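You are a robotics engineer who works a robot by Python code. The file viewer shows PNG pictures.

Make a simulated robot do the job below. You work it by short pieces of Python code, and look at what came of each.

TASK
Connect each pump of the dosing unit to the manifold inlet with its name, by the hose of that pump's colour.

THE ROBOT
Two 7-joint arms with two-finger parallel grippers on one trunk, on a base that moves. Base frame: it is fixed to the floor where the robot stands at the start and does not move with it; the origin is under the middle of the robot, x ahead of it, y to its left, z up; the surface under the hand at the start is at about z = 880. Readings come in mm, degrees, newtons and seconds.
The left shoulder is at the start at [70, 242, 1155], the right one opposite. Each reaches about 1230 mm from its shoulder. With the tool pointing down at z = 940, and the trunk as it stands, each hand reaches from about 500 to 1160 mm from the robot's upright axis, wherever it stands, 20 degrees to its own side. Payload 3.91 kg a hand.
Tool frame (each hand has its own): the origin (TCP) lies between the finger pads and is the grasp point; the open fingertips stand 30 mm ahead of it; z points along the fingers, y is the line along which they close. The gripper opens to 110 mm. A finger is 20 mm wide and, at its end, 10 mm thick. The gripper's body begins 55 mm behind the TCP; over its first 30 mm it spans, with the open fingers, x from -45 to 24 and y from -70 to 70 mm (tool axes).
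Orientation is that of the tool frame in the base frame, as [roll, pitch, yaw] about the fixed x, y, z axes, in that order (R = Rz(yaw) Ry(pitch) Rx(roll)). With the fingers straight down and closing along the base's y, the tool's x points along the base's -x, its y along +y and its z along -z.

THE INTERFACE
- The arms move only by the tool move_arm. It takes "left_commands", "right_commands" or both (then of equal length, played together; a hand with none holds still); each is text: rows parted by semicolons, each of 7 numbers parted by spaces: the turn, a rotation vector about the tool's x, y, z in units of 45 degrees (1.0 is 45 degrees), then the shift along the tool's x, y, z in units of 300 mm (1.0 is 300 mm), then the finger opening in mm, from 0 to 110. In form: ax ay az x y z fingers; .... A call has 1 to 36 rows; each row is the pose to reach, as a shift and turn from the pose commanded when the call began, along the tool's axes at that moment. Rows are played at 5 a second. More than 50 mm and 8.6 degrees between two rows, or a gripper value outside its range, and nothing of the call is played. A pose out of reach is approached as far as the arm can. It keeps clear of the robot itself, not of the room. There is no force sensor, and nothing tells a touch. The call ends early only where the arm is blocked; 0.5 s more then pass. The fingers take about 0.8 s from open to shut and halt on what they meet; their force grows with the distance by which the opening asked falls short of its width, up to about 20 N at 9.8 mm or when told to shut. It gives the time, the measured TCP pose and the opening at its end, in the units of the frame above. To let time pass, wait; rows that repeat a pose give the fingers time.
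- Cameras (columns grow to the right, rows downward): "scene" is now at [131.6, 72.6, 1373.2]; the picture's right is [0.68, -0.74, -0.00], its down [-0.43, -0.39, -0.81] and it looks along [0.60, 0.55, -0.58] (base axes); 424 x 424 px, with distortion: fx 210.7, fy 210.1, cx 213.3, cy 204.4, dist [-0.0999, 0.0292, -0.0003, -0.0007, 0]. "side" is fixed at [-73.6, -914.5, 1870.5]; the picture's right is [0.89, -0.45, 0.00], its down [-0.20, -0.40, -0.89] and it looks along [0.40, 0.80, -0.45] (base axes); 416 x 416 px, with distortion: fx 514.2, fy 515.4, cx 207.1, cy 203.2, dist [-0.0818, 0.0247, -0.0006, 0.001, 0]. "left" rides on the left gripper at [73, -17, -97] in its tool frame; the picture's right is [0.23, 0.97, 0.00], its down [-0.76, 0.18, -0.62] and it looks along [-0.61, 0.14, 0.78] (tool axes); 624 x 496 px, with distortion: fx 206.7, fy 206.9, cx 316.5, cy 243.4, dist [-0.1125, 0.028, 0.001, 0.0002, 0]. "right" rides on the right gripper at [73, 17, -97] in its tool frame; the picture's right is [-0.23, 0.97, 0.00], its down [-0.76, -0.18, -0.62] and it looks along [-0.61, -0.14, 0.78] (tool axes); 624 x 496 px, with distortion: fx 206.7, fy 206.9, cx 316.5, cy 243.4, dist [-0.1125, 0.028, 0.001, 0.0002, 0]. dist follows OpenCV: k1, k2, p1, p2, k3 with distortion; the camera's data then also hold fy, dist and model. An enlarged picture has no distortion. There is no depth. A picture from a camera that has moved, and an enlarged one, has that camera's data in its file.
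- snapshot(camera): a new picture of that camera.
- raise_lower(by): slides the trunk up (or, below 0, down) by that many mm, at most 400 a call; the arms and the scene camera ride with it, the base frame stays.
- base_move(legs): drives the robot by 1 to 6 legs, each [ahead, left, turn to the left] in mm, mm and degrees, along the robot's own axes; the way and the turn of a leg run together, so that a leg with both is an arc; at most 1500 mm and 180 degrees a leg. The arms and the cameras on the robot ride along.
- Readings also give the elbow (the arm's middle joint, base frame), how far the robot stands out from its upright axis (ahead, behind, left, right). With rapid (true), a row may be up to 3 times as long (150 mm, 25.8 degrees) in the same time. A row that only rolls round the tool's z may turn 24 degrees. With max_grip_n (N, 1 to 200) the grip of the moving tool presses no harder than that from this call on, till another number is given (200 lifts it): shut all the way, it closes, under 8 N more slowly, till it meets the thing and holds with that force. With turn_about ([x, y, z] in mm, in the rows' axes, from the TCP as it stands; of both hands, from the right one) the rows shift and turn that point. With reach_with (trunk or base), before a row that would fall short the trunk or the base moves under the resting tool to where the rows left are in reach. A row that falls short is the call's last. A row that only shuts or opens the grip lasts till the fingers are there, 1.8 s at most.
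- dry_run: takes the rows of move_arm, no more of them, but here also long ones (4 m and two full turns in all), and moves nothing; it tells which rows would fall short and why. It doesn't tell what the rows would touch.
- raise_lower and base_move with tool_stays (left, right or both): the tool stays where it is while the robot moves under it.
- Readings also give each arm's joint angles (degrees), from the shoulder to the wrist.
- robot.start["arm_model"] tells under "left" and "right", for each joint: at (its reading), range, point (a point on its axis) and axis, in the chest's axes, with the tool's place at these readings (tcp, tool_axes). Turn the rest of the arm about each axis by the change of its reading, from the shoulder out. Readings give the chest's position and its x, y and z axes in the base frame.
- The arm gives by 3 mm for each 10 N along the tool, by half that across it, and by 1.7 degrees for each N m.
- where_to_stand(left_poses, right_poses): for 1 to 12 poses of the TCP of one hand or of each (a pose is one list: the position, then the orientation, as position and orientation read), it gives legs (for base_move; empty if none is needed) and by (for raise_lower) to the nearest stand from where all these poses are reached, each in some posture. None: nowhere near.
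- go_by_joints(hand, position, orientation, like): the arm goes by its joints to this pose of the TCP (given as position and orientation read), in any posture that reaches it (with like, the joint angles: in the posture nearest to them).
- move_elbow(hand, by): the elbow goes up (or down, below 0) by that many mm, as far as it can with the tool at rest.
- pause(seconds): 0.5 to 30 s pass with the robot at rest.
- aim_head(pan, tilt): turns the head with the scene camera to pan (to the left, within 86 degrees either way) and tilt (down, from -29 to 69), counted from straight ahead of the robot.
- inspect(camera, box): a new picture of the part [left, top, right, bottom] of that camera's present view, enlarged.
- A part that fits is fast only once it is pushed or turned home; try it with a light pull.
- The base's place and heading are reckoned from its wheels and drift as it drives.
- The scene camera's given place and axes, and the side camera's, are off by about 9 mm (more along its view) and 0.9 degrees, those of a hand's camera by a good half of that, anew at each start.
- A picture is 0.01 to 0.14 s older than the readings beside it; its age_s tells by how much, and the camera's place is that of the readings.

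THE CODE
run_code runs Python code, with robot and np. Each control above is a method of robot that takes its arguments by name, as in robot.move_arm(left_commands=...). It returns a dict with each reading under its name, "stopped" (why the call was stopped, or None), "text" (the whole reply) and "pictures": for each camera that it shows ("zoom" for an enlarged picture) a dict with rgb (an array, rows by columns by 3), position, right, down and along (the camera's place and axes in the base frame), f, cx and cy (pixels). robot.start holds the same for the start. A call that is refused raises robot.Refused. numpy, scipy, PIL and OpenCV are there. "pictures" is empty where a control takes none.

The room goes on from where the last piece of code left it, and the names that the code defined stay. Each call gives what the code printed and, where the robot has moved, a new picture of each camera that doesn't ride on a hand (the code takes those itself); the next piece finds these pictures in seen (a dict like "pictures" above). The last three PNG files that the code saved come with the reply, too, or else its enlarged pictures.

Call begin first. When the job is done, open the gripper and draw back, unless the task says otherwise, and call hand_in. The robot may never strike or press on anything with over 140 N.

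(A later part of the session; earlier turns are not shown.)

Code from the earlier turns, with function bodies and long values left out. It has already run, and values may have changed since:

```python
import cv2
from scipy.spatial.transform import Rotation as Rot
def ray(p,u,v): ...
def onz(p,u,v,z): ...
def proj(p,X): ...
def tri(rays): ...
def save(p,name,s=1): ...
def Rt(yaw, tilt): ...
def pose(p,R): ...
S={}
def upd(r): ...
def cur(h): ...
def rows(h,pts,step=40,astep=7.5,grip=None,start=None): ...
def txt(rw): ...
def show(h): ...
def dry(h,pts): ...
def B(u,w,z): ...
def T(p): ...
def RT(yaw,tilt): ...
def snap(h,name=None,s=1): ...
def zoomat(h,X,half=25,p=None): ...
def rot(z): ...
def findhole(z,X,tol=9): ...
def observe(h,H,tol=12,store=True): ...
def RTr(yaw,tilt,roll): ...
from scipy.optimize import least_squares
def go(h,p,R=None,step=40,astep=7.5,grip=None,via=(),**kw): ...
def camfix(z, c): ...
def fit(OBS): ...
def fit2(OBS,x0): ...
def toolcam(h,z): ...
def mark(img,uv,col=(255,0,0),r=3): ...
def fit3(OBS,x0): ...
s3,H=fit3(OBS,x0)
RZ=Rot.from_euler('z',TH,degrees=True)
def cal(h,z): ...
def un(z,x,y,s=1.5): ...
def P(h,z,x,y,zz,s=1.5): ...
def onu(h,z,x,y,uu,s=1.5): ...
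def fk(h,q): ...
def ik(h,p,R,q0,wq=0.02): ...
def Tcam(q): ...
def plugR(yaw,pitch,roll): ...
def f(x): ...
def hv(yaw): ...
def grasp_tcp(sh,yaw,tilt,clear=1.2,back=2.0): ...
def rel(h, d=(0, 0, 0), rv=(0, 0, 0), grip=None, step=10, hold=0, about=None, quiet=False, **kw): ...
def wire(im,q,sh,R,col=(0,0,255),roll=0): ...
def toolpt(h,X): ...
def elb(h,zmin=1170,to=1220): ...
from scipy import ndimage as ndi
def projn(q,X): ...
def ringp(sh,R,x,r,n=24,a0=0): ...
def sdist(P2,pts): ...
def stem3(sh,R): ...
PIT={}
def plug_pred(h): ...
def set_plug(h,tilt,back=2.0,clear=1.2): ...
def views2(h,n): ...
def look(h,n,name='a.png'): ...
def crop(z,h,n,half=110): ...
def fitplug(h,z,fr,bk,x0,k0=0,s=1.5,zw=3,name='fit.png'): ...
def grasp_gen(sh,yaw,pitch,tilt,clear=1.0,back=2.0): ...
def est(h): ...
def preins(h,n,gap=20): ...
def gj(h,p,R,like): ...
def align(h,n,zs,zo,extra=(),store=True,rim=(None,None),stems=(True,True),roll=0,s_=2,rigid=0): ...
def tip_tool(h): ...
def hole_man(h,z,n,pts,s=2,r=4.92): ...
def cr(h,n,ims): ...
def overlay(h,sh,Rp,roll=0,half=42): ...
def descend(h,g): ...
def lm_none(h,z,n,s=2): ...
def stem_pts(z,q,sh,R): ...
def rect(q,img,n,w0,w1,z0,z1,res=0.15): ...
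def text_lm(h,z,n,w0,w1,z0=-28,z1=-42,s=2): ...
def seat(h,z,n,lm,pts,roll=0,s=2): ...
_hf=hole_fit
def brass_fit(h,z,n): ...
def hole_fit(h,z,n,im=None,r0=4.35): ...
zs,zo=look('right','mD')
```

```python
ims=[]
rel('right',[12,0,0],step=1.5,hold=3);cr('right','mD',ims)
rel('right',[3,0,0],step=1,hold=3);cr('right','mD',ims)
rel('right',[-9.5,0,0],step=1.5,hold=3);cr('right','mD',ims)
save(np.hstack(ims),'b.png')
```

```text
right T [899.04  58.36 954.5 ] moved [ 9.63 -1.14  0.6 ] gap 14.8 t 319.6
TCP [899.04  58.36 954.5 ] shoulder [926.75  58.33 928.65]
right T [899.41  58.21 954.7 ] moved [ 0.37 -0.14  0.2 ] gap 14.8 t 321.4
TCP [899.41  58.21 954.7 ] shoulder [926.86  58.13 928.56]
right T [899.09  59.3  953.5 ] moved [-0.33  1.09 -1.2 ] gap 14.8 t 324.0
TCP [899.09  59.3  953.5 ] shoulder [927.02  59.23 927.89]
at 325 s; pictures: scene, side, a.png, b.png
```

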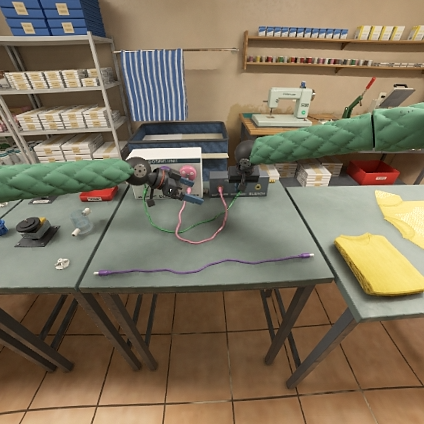

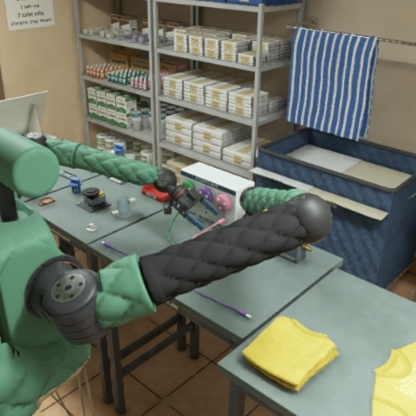

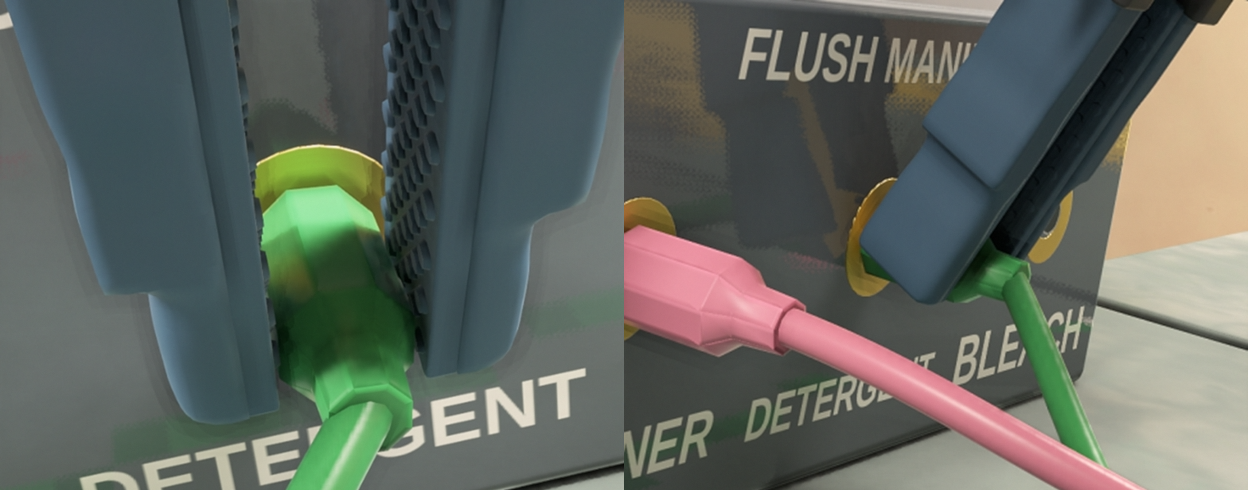

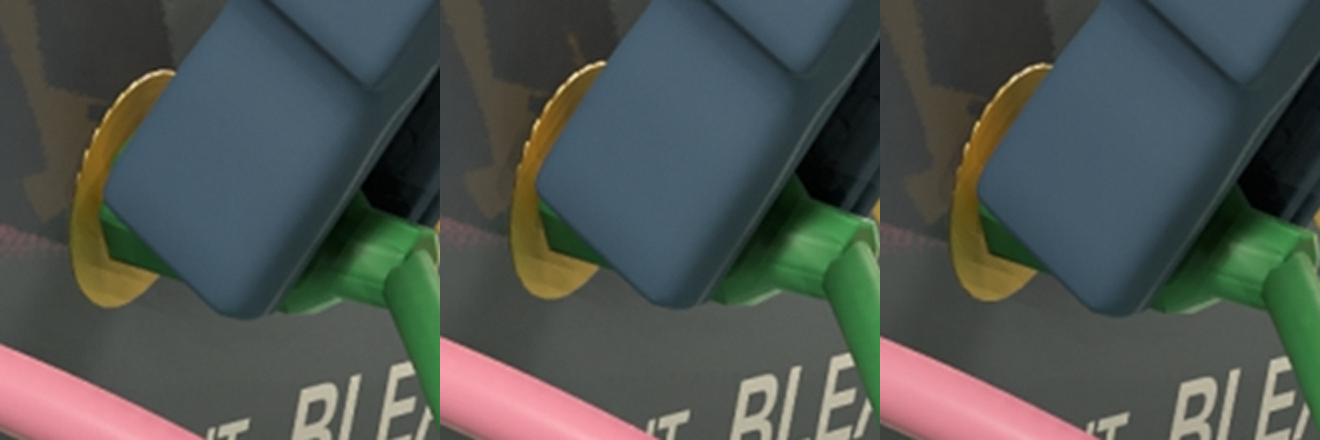

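```python
rel('right',[6.5,0,0],step=1.5,hold=2);rel('right',[-4,0,0],step=2)
rel('right',grip=34,hold=3)
rel('right',[-30,0,45],step=10)
zo=zoomat('left',H['mD']-B(12,0,0),30);save(rot(zo),'a.png',1.5)
go('right',B(740,-60,1060),RT(-20,25),grip=36,step=25);elb('right')
go('left',B(740,420,1080),RT(-20,35),grip=36,step=25);elb('left')
sc=robot.inspect(camera='scene',box=[80,150,340,300])['pictures']['zoom'];save(sc,'c.png',2)
for n,p,R in [('vL',B(540,480,910),RT(92,40)),('vL',B(540,480,910),RT(92,37))]:
    print(ik('left',p,R,[115,40,-125,130,85,-105,160]),ik('right',p,R,[100,40,-100,130,100,-30,-20]))
print(ik('right',B(590,-90,912),RT(-90,25),S['right_joint angles']))
```

```text
right T [899.59  59.22 954.  ] moved [ 0.5  -0.09  0.5 ] gap 14.8 t 326.0
right T [899.31  59.33 953.6 ] moved [-0.28  0.11 -0.4 ] gap 14.8 t 326.6
right T [899.74  59.05 952.7 ] moved [ 0.43 -0.27 -0.9 ] gap 33.9 t 327.8
right T [868.59  59.17 997.9 ] moved [-31.14   0.12  45.2 ] gap 33.9 t 329.6
right T [ 741.04  -62.26 1062.7 ] err [ 1.04 -2.26  2.7 ] gap 35.7 j [ 125.   48. -124.  119.   80.  -71.   88.] t 332.4
elbow [ 384. -434. 1371.] [ 125.   48. -124.  119.   80.  -71.   88.]
left T [ 739.72  421.96 1082.5 ] err [-0.28  1.96  2.5 ] gap 35.8 j [ 125.   58. -122.  125.   76.  -55.   54.] t 334.5
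elbow [ 363.  874. 1332.] [ 125.   58. -122.  125.   76.  -55.   54.]
(array([  97.34,   53.18, -112.56,  133.57,   77.3 , -112.  ,  169.  ]), np.float64(17.886674728777304)) (array([  90.96,   10.69, -103.34,  113.59,   75.6 ,  -38.61,   15.17]), np.float64(0.016247792549723035))
(array([  94.33,   54.8 , -108.54,  133.92,   76.72, -112.  ,  169.  ]), np.float64(14.131568273250764)) (array([  93.39,    9.4 , -104.83,  113.07,   78.1 ,  -39.57,   15.16]), np.float64(0.015195504596085088))
(array([ 117.63,   44.4 , -133.1 ,  127.58,   85.42,  -84.7 ,  165.61]), np.float64(0.012898761542328574))
at 334 s; pictures: scene, side, a.png, c.png
```

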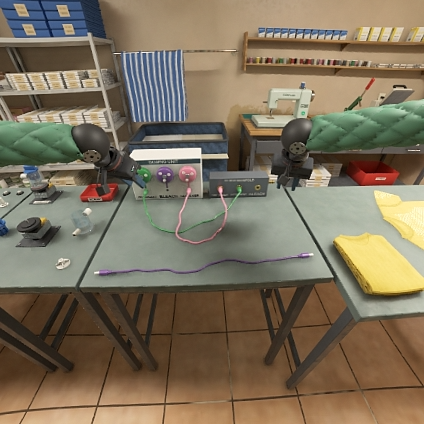

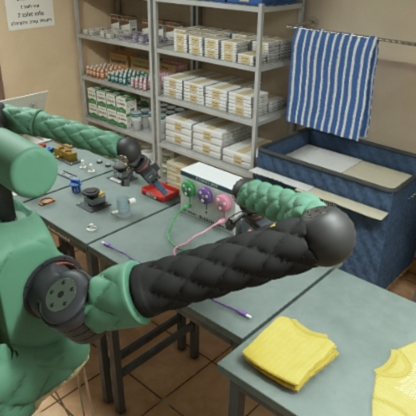

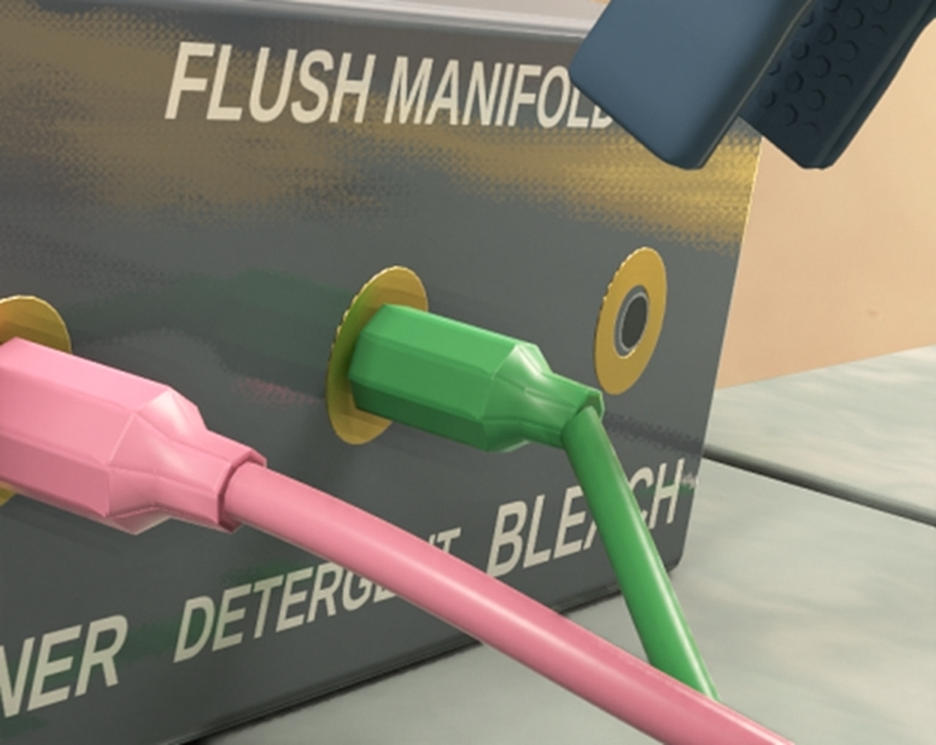

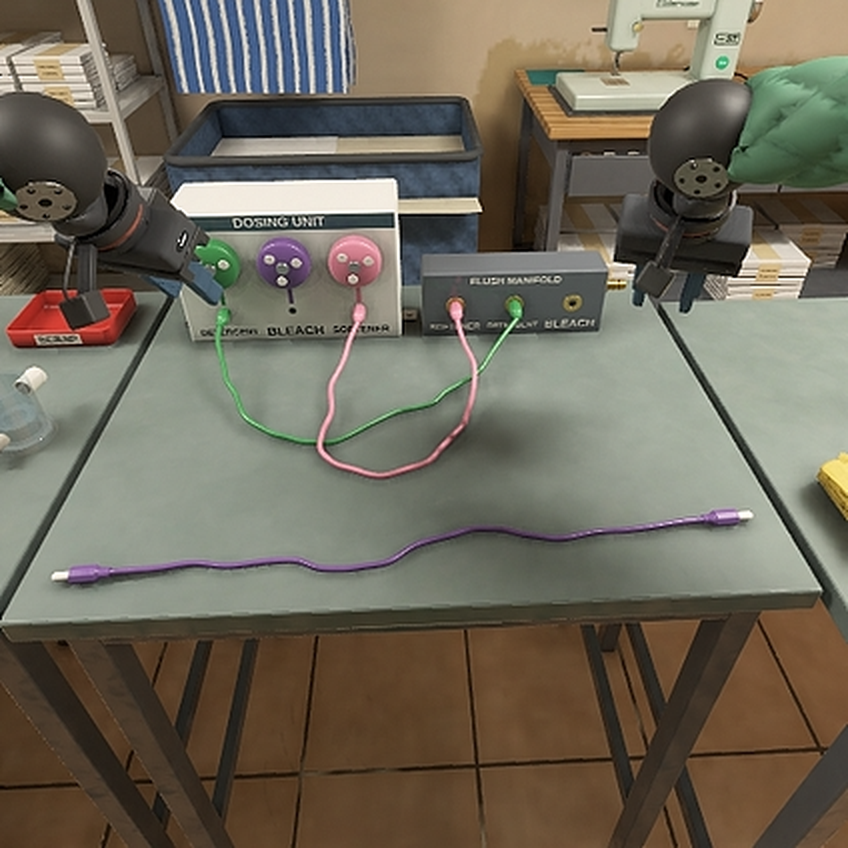

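```python
X=T(onz(sc,71/2,575/2,888));print(X)
go('left',B(760,680,1150),RT(-40,35),step=30);elb('left')
dry('right',[(B(620,250,1080),RT(50,35)),(B(540,470,1000),RT(90,38)),(B(540,480,912),RT(90,40))])
go('right',B(620,250,1080),RT(50,35),step=30);elb('right')
go('right',B(540,475,965),RT(90,40),step=25);elb('right')
upd(robot.pause(seconds=0.7));est('right')
z=zoomat('right',B(*X)+B(0,-10,0),55);save(rot(z),'a.png',1.5)
```

```text
[533.02 513.22 888.  ]
left T [ 758.93  682.93 1146.5 ] err [-1.07  2.93 -3.5 ] gap 35.8 j [ 128.   79. -118.  108.  106.  -62.  -12.] t 336.8
elbow [ 215.  964. 1240.] [ 128.   79. -118.  108.  106.  -62.  -12.]
every row is in reach
right T [ 621.75  254.49 1081.  ] err [1.75 4.49 1.  ] gap 35.7 j [ 120.   32. -112.  128.   77.  -46.   54.] t 340.1
elbow [ 484. -309. 1393.] [ 120.   32. -112.  128.   77.  -46.   54.]
right T [539.49 471.11 964.8 ] err [-0.51 -3.89 -0.2 ] gap 35.7 j [ 107.   10. -111.  117.   80.  -28.   24.] t 342.8
elbow [ 587. -114. 1308.] [ 107.   10. -111.  117.   80.  -28.   24.]
read [539.66 471.26 964.6 ] cam [538.66 470.06 962.72]
at 344 s; pictures: scene, side, a.png
```

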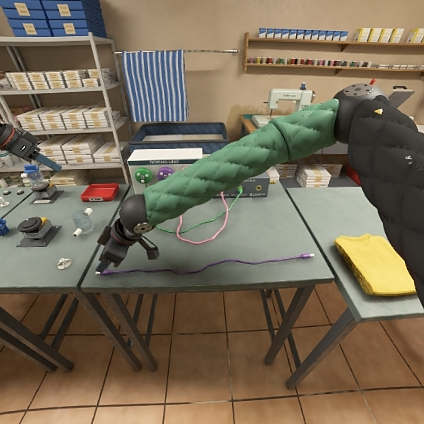

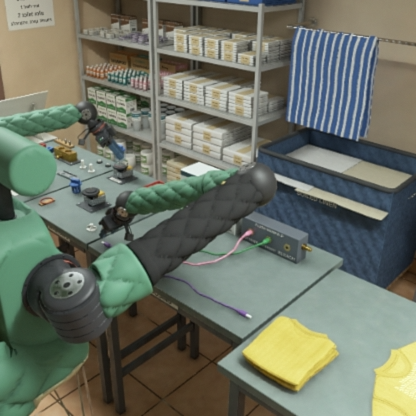

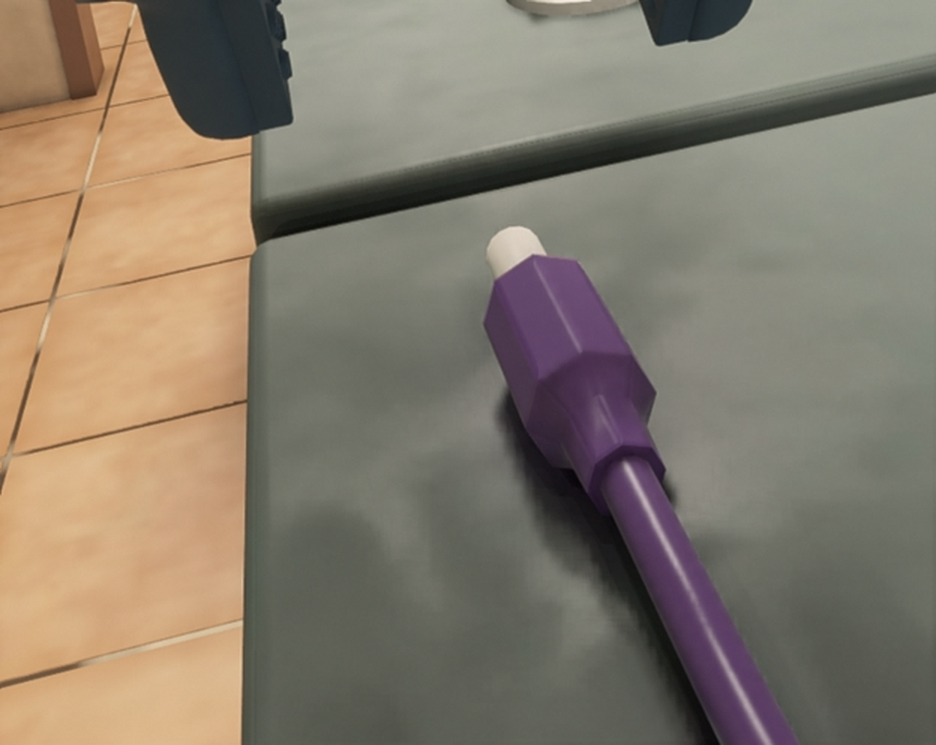

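```python
pg=fitplug('right',z,[(484,322),(495,279),(533,254),(577,260)],[(526,425),(539,379),(582,352),(632,357),(656,392)],[535,510,888,95,0,0])
g,Rg,PIT['right']=grasp_gen(np.r_[pg[:2],888],pg[3],0,40,back=2.0);print(g)
go('right',B(*(g+[0,0,22])),RZ*Rg,step=12);upd(robot.pause(seconds=0.7));est('right')
z=overlay('right',pg[:3],plugR(pg[3],0,0),roll=pg[5])
```

```text
plug [545.24 511.1  887.49  92.91  -0.43   1.19] res 1.0596447749938136
[546.71 482.2  910.41]
right T [548.14 482.67 930.2 ] err [ 1.43  0.48 -2.21] gap 35.7 j [ 104.    8. -113.  114.   82.  -26.   17.] t 344.7
read [548.26 482.73 930.4 ] cam [546.84 482.18 929.9 ]
at 345 s; pictures: scene, side, fit.png, a.png
```

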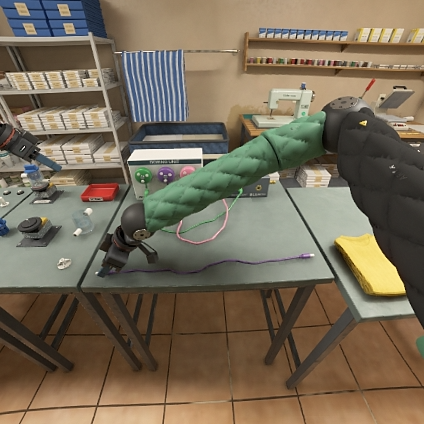

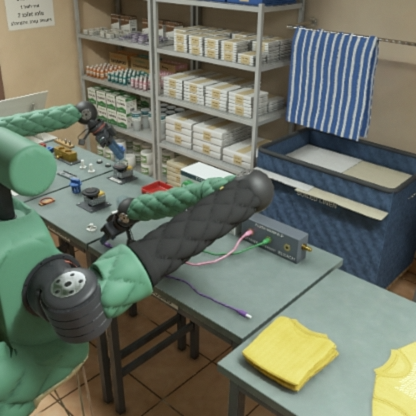

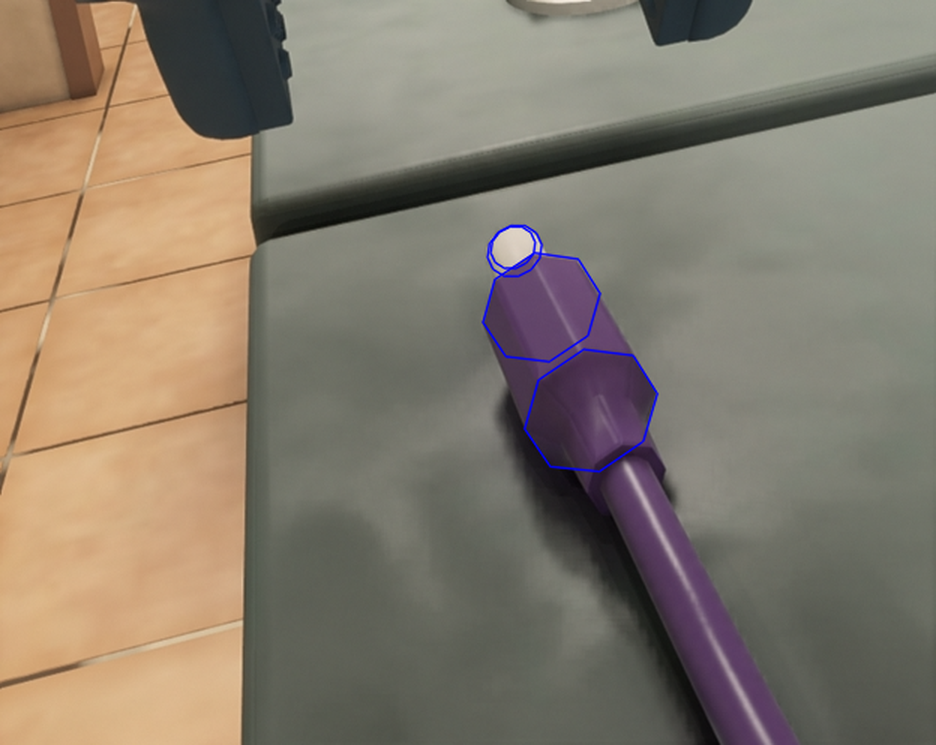

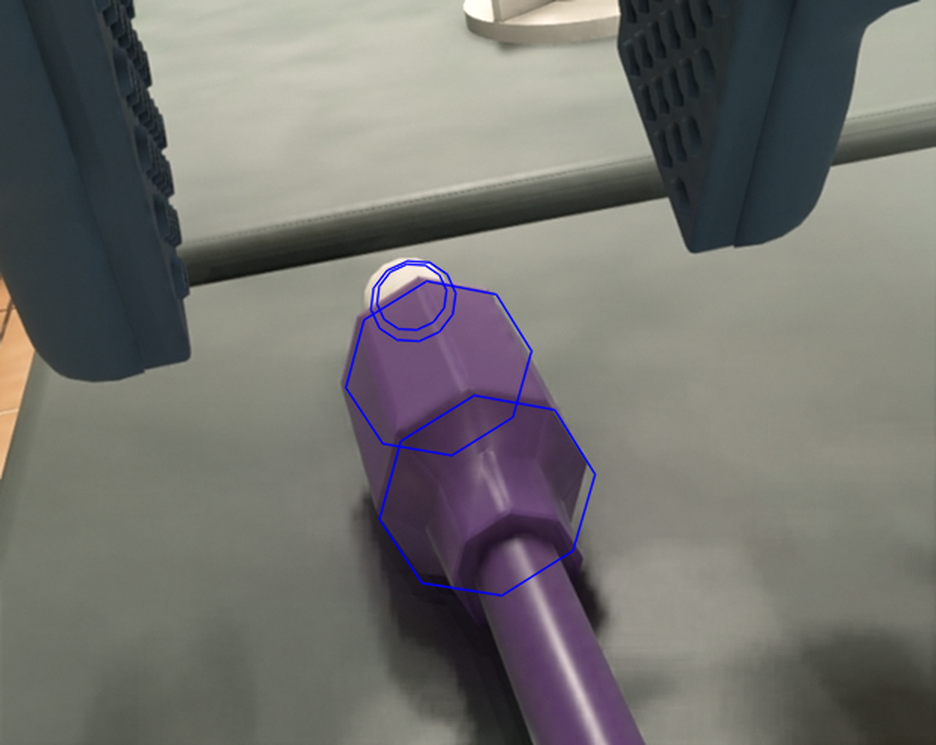

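```python
descend('right',g+[-0.5,0,0])
rel('right',grip=0,hold=5);est('right')
rel('right',[0,-5,40],step=8)
z=zoomat('right',toolpt('right',PIT['right'][0]),42)
im=z['rgb'].copy();wire(im,toolcam('right',z),*PIT['right'],roll=pg[5]);save(im[::-1,::-1].copy(),'b.png',1.5)
go('right',B(580,440,1050),RT(85,40),step=15)
go('right',B(720,390,1050),RT(50,40),step=15,astep=5);elb('right')
```

```text
read [548.26 482.73 930.4 ] cam [546.84 482.18 929.9 ]
right T [546.61 482.62 914.7 ] moved [ -1.65  -0.11 -15.7 ] gap 35.7 t 346.4
read [544.77 481.72 915.3 ] cam [544.15 480.75 915.4 ]
right T [548.35 483.23 911.8 ] moved [ 3.58  1.51 -3.5 ] gap 35.7 t 348.0
read [548.39 483.33 911.8 ] cam [546.48 481.24 911.8 ]
left over [-1.22 -0.09 -1.39]
right T [547.94 483.28 911.5 ] moved [-0.45 -0.04 -0.3 ] gap 14.2 t 350.0
read [547.94 483.28 911.5 ] cam [545.9  481.25 911.37]
right T [546.85 478.78 950.7 ] moved [-1.1  -4.51 39.2 ] gap 14.2 t 351.6
right T [ 577.05  439.26 1052.7 ] err [-2.95 -0.74  2.7 ] gap 14.2 j [ 113.   15. -108.  117.   93.  -31.   17.] t 353.6
right T [ 721.37  389.38 1048.  ] err [ 1.37 -0.62 -2.  ] gap 14.2 j [ 115.   16. -113.  110.   71.  -39.   58.] t 356.4
elbow [ 551. -170. 1377.] [ 115.   16. -113.  110.   71.  -39.   58.]
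at 357 s; pictures: scene, side, b.png
```

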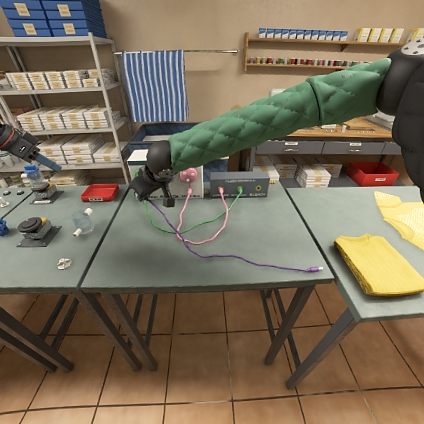

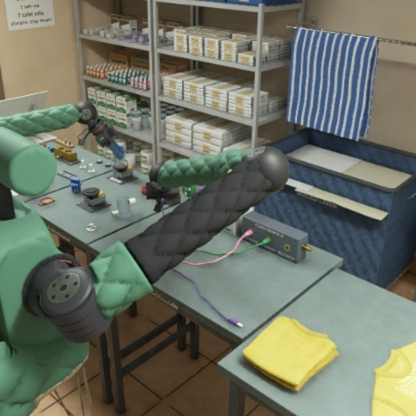

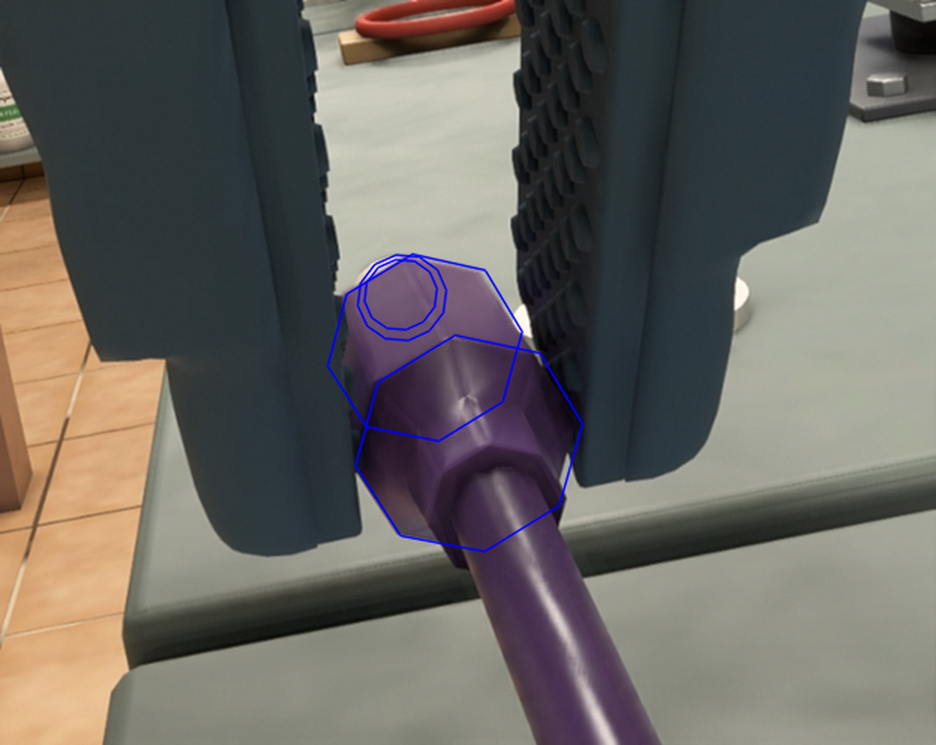

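```python
def scn(name='c.png',box=[80,150,350,310]):
    sc=robot.inspect(camera='scene',box=box)['pictures']['zoom'];save(sc,name,2);return sc
scn('a.png')
go('right',B(830,385,1050),RT(40,40),step=12,astep=4);scn('b.png')
go('right',B(845,375,1040),RT(15,40),step=12,astep=4);sc=scn('c.png')
```

```text
right T [ 829.62  386.32 1051.6 ] err [-0.38  1.32  1.6 ] gap 14.2 j [ 113.   13. -114.   97.   77.  -40.   55.] t 359.6
right T [ 845.91  375.21 1039.8 ] err [ 0.91  0.21 -0.2 ] gap 14.2 j [ 114.    9. -116.   96.   69.  -54.   84.] t 361.4
at 362 s; pictures: scene, side, a.png, b.png, c.png
```

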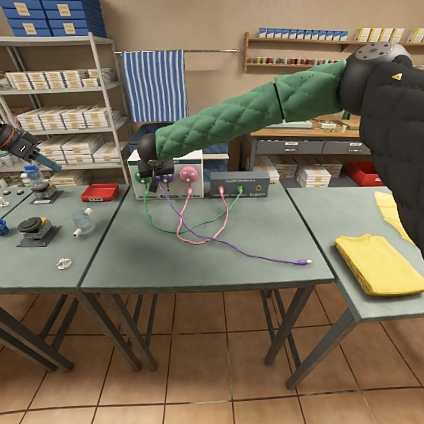

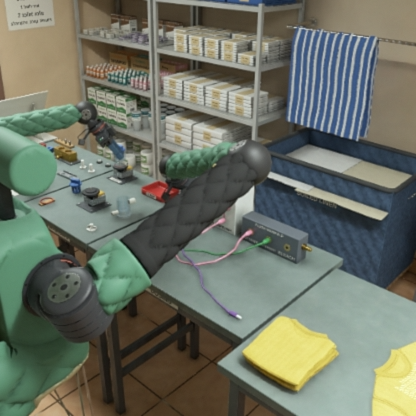

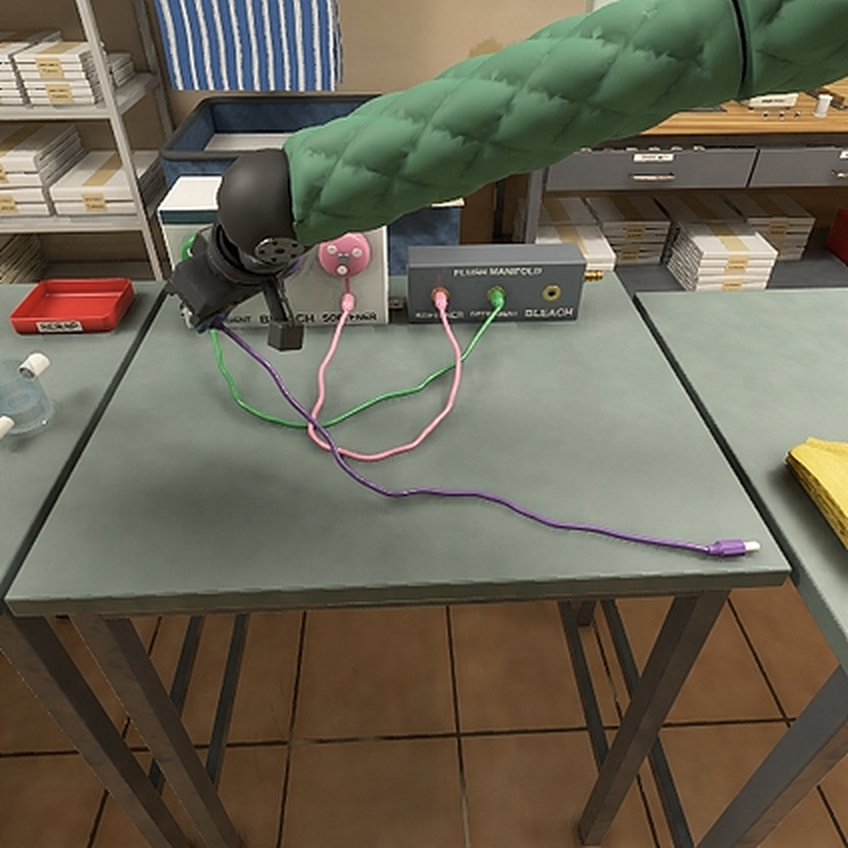

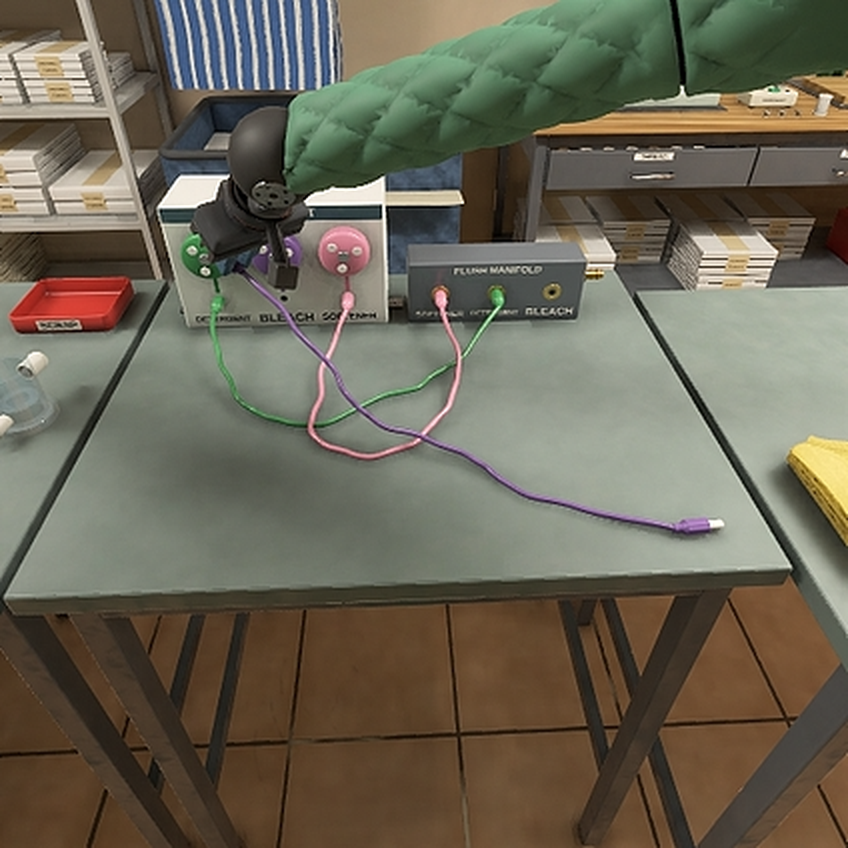

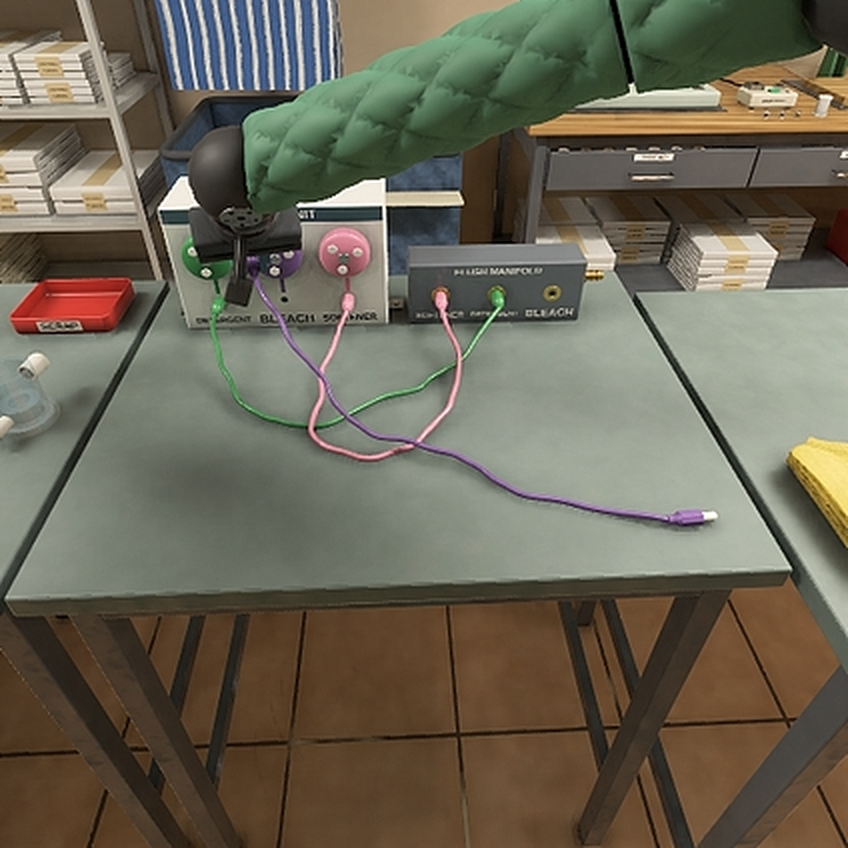

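```python
p,R=preins('right','pB',22);print(T(p))
go('right',B(843,360,965),R,step=10,astep=4)
go('right',p,R,step=6);elb('right')
go('left',B(800,570,1030),RT(-70,52),grip=110,step=25);elb('left')
go('left',B(803,552,1010),RT(-73,56),step=20);elb('left')
zs,zo=views2('right','pB');save(rot(zs),'a.png',2);save(rot(zo),'b.png',2)
```

```text
[856.95 359.15 952.13]
right T [843.1  359.57 965.7 ] err [ 0.1  -0.43  0.7 ] gap 14.2 j [ 111.    5. -120.   95.   64.  -61.  101.] t 363.6
right T [856.81 359.   949.1 ] err [-0.14 -0.15 -3.03] gap 14.2 j [ 109.    5. -120.   93.   63.  -60.  100.] t 364.8
elbow [ 585.  -72. 1326.] [ 109.    5. -120.   93.   63.  -60.  100.]
left T [ 797.49  567.84 1035.2 ] err [-2.51 -2.16  5.2 ] gap 109.9 j [ 108.   71. -113.  104.  136.  -46.  -57.] t 366.7
elbow [ 295.  937. 1217.] [ 108.   71. -113.  104.  136.  -46.  -57.]
left T [ 803.81  551.15 1005.3 ] err [ 0.81 -0.85 -4.7 ] gap 109.9 j [ 104.   70. -112.  102.  143.  -44.  -67.] t 367.6
elbow [ 311.  929. 1202.] [ 104.   70. -112.  102.  143.  -44.  -67.]
at 368 s; pictures: scene, side, a.png, b.png
```

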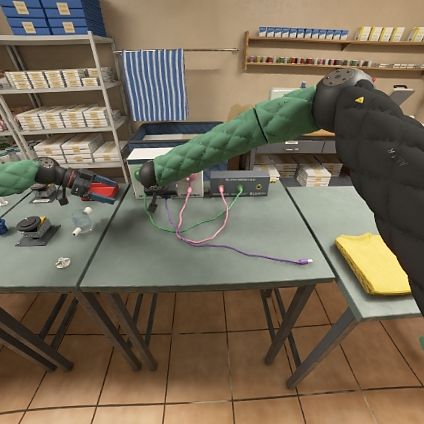

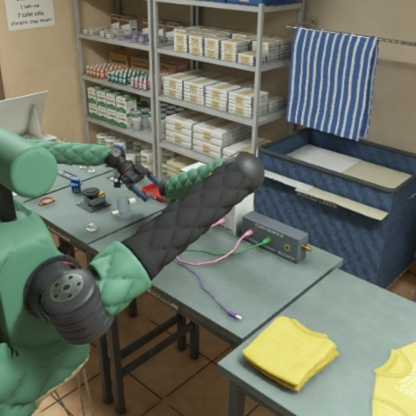

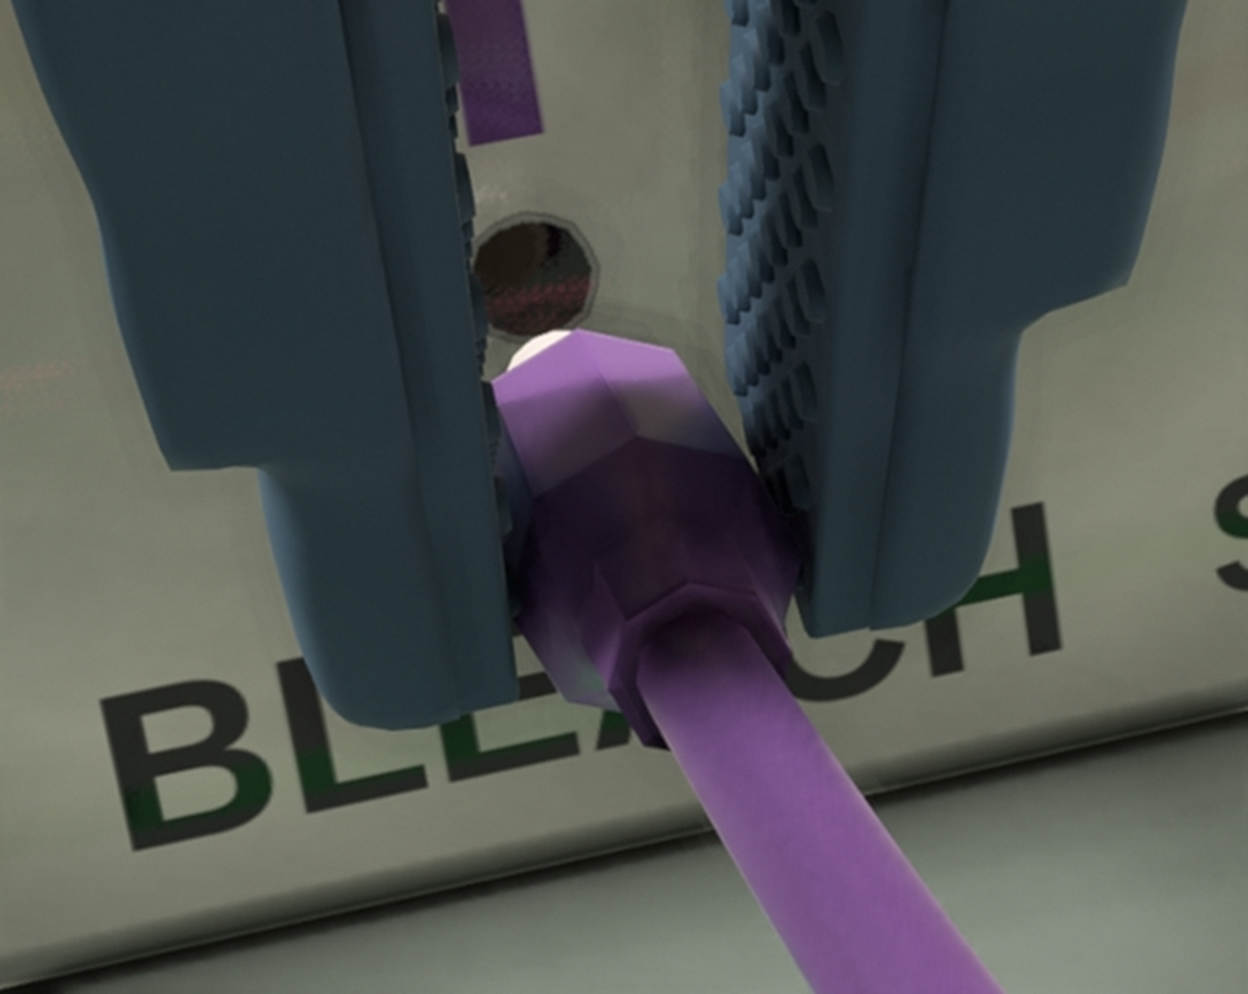

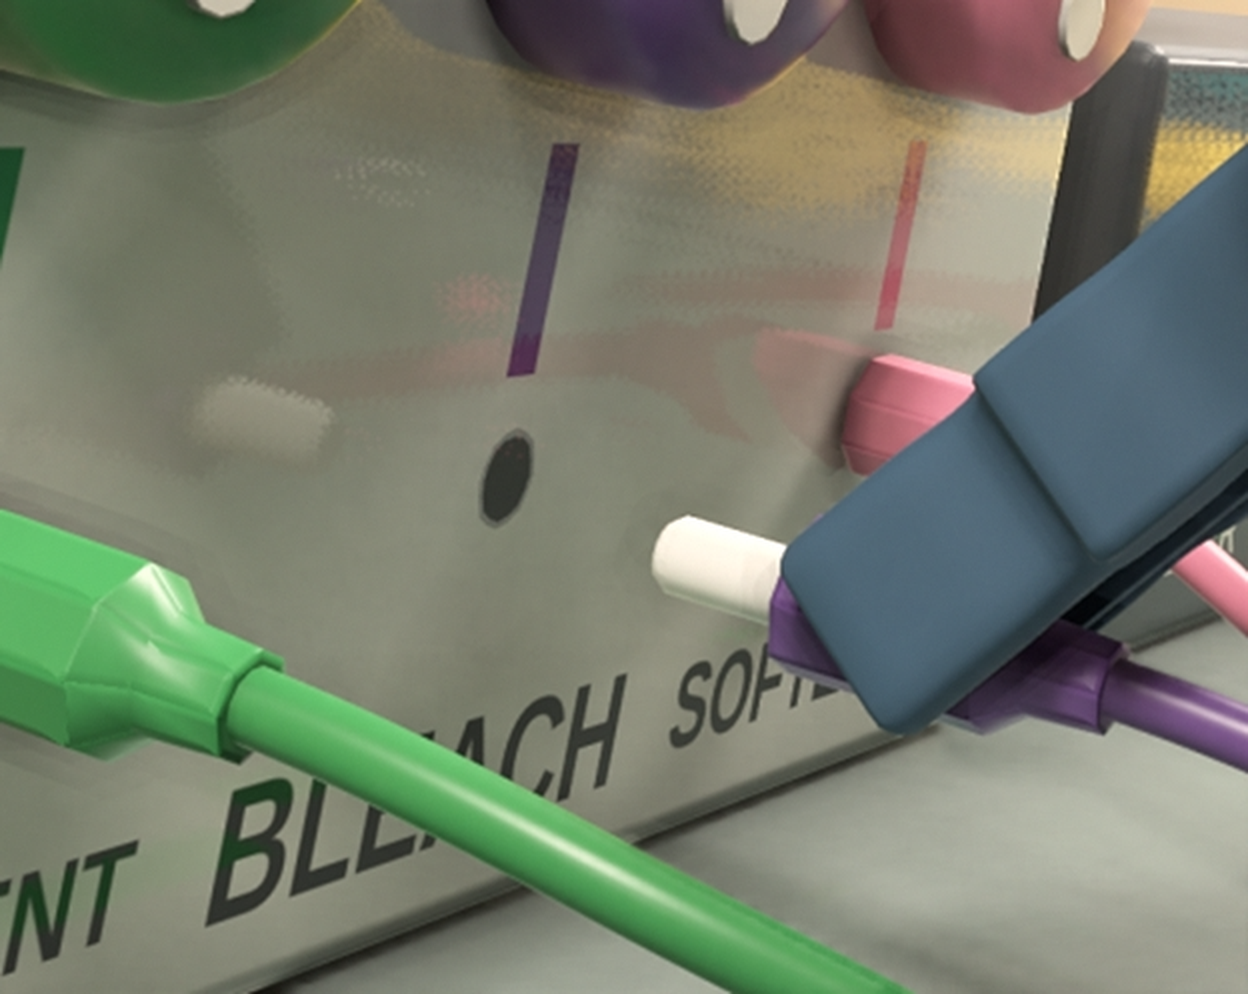

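```python
MAN={id(zo):[(780,543),(735,529),(688,516),(668,524),(655,548),(652,572),(664,592),(715,607),(765,621)]}
d,an=align('right','pB',zs,zo,rim=([(489,234),(527,212),(570,222),(590,245),(598,272),(591,303),(505,337)],None),stems=(False,True),roll=1,
 extra=[(0,0,1,(494,381)),(0,0,2,(577,329)),(0,0,3,(672,350)),(0,-22,1,(534,496)),(0,-22,2,(637,436)),(0,-22,0,(517,617)),(0,-22,7,(569,701)),(0,-22,4,(802,563)),(1,0,0,(770,608)),(1,0,7,(770,655)),(1,-22,6,(977,733))])
```

```text
right hole manual shift mm [-0.4  -0.01] res 0.69
left hole n 48 inl 48 shift mm [-0.45 -0.87] r 4.59
tip to hole [20.9  -0.74  2.06] yaw,pitch,roll [ 1.07  0.18 -0.17] pred diff [0.78 0.46 0.92] pred ang 0.36 0.0
PIT [-8.56  0.3  36.79]
at 368 s; pictures: fit.png
```

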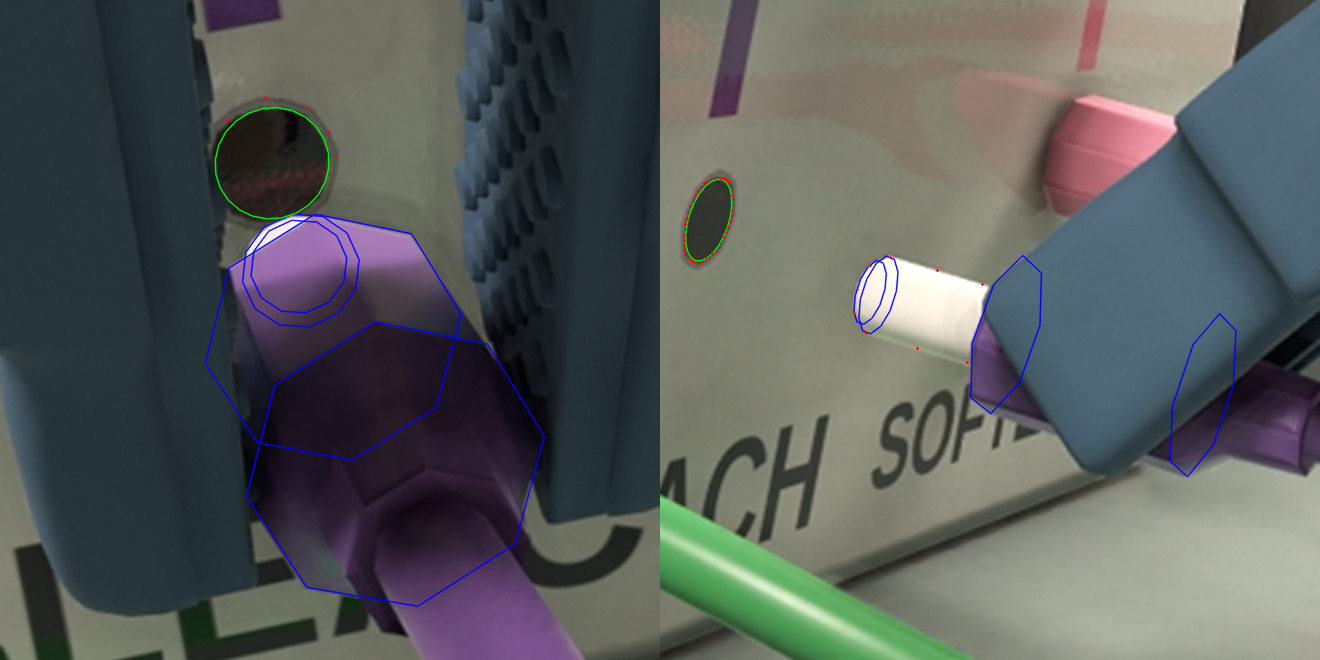

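```python
MAN={}
rel('right',[14,-0.7,1.6],[0,0,-0.7],step=3,about=tip_tool('right'))
zs,zo=views2('right','pB');save(rot(zs),'a.png',2)
d,an=align('right','pB',zs,zo,rim=(text_lm('right',zs,'pB',28,10),None),stems=(False,True),roll=1,rigid=2,store=False)
```

```text
right T [871.28 358.45 952.6 ] moved [14.01 -0.37  3.5 ] gap 14.2 t 369.6
text match 0.95 0.35000000000000053 -0.09999999999999964
right landmark shift mm [ 0.32 -0.16]
left hole n 48 inl 48 shift mm [-0.52 -0.83] r 4.63
tip to hole [ 7.04  0.07 -0.02] yaw,pitch,roll [ 0.11  0.1  -0.32] pred diff [-0.6   0.52 -0.25] pred ang 0.09 0.19
at 370 s; pictures: scene, side, a.png, fit.png
```

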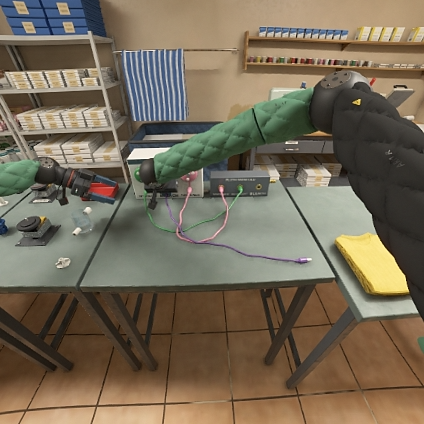

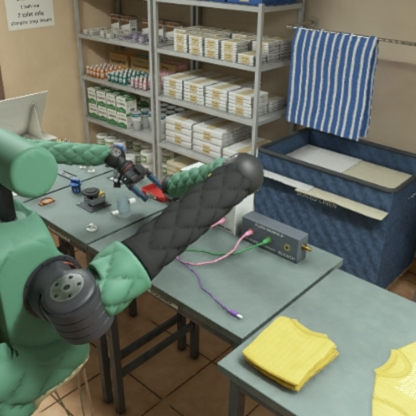

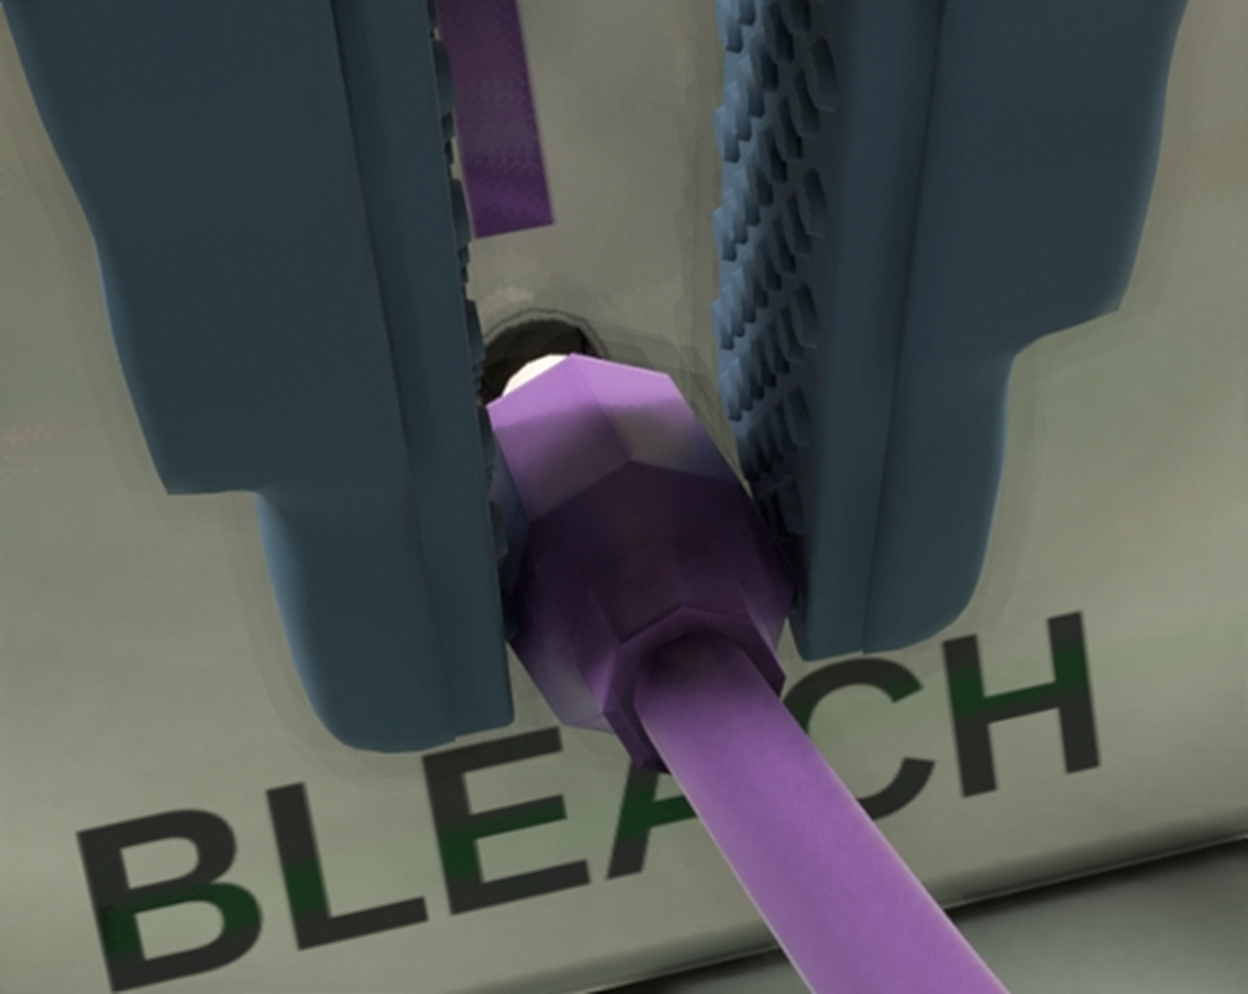

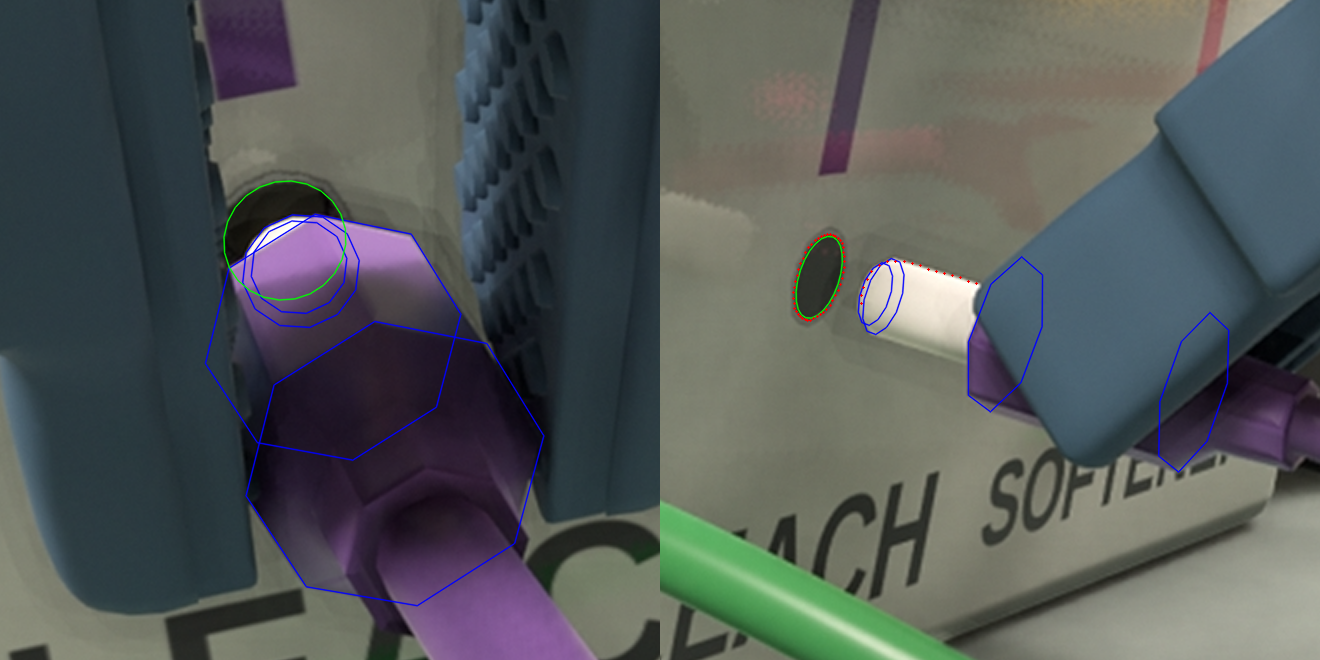

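```python
rel('right',[15,0,0],step=1.5)
zs,zo=look('right','pB');save(rot(zoomat('left',B(895,360,985),55)),'b.png',1.5)
```

```text
right T [884.71 357.14 952.8 ] moved [13.42 -1.32  0.1 ] gap 14.2 t 372.5
TCP [884.86 356.97 952.8 ] shoulder [914.83 357.05 929.8 ]
at 373 s; pictures: scene, side, a.png, b.png
```

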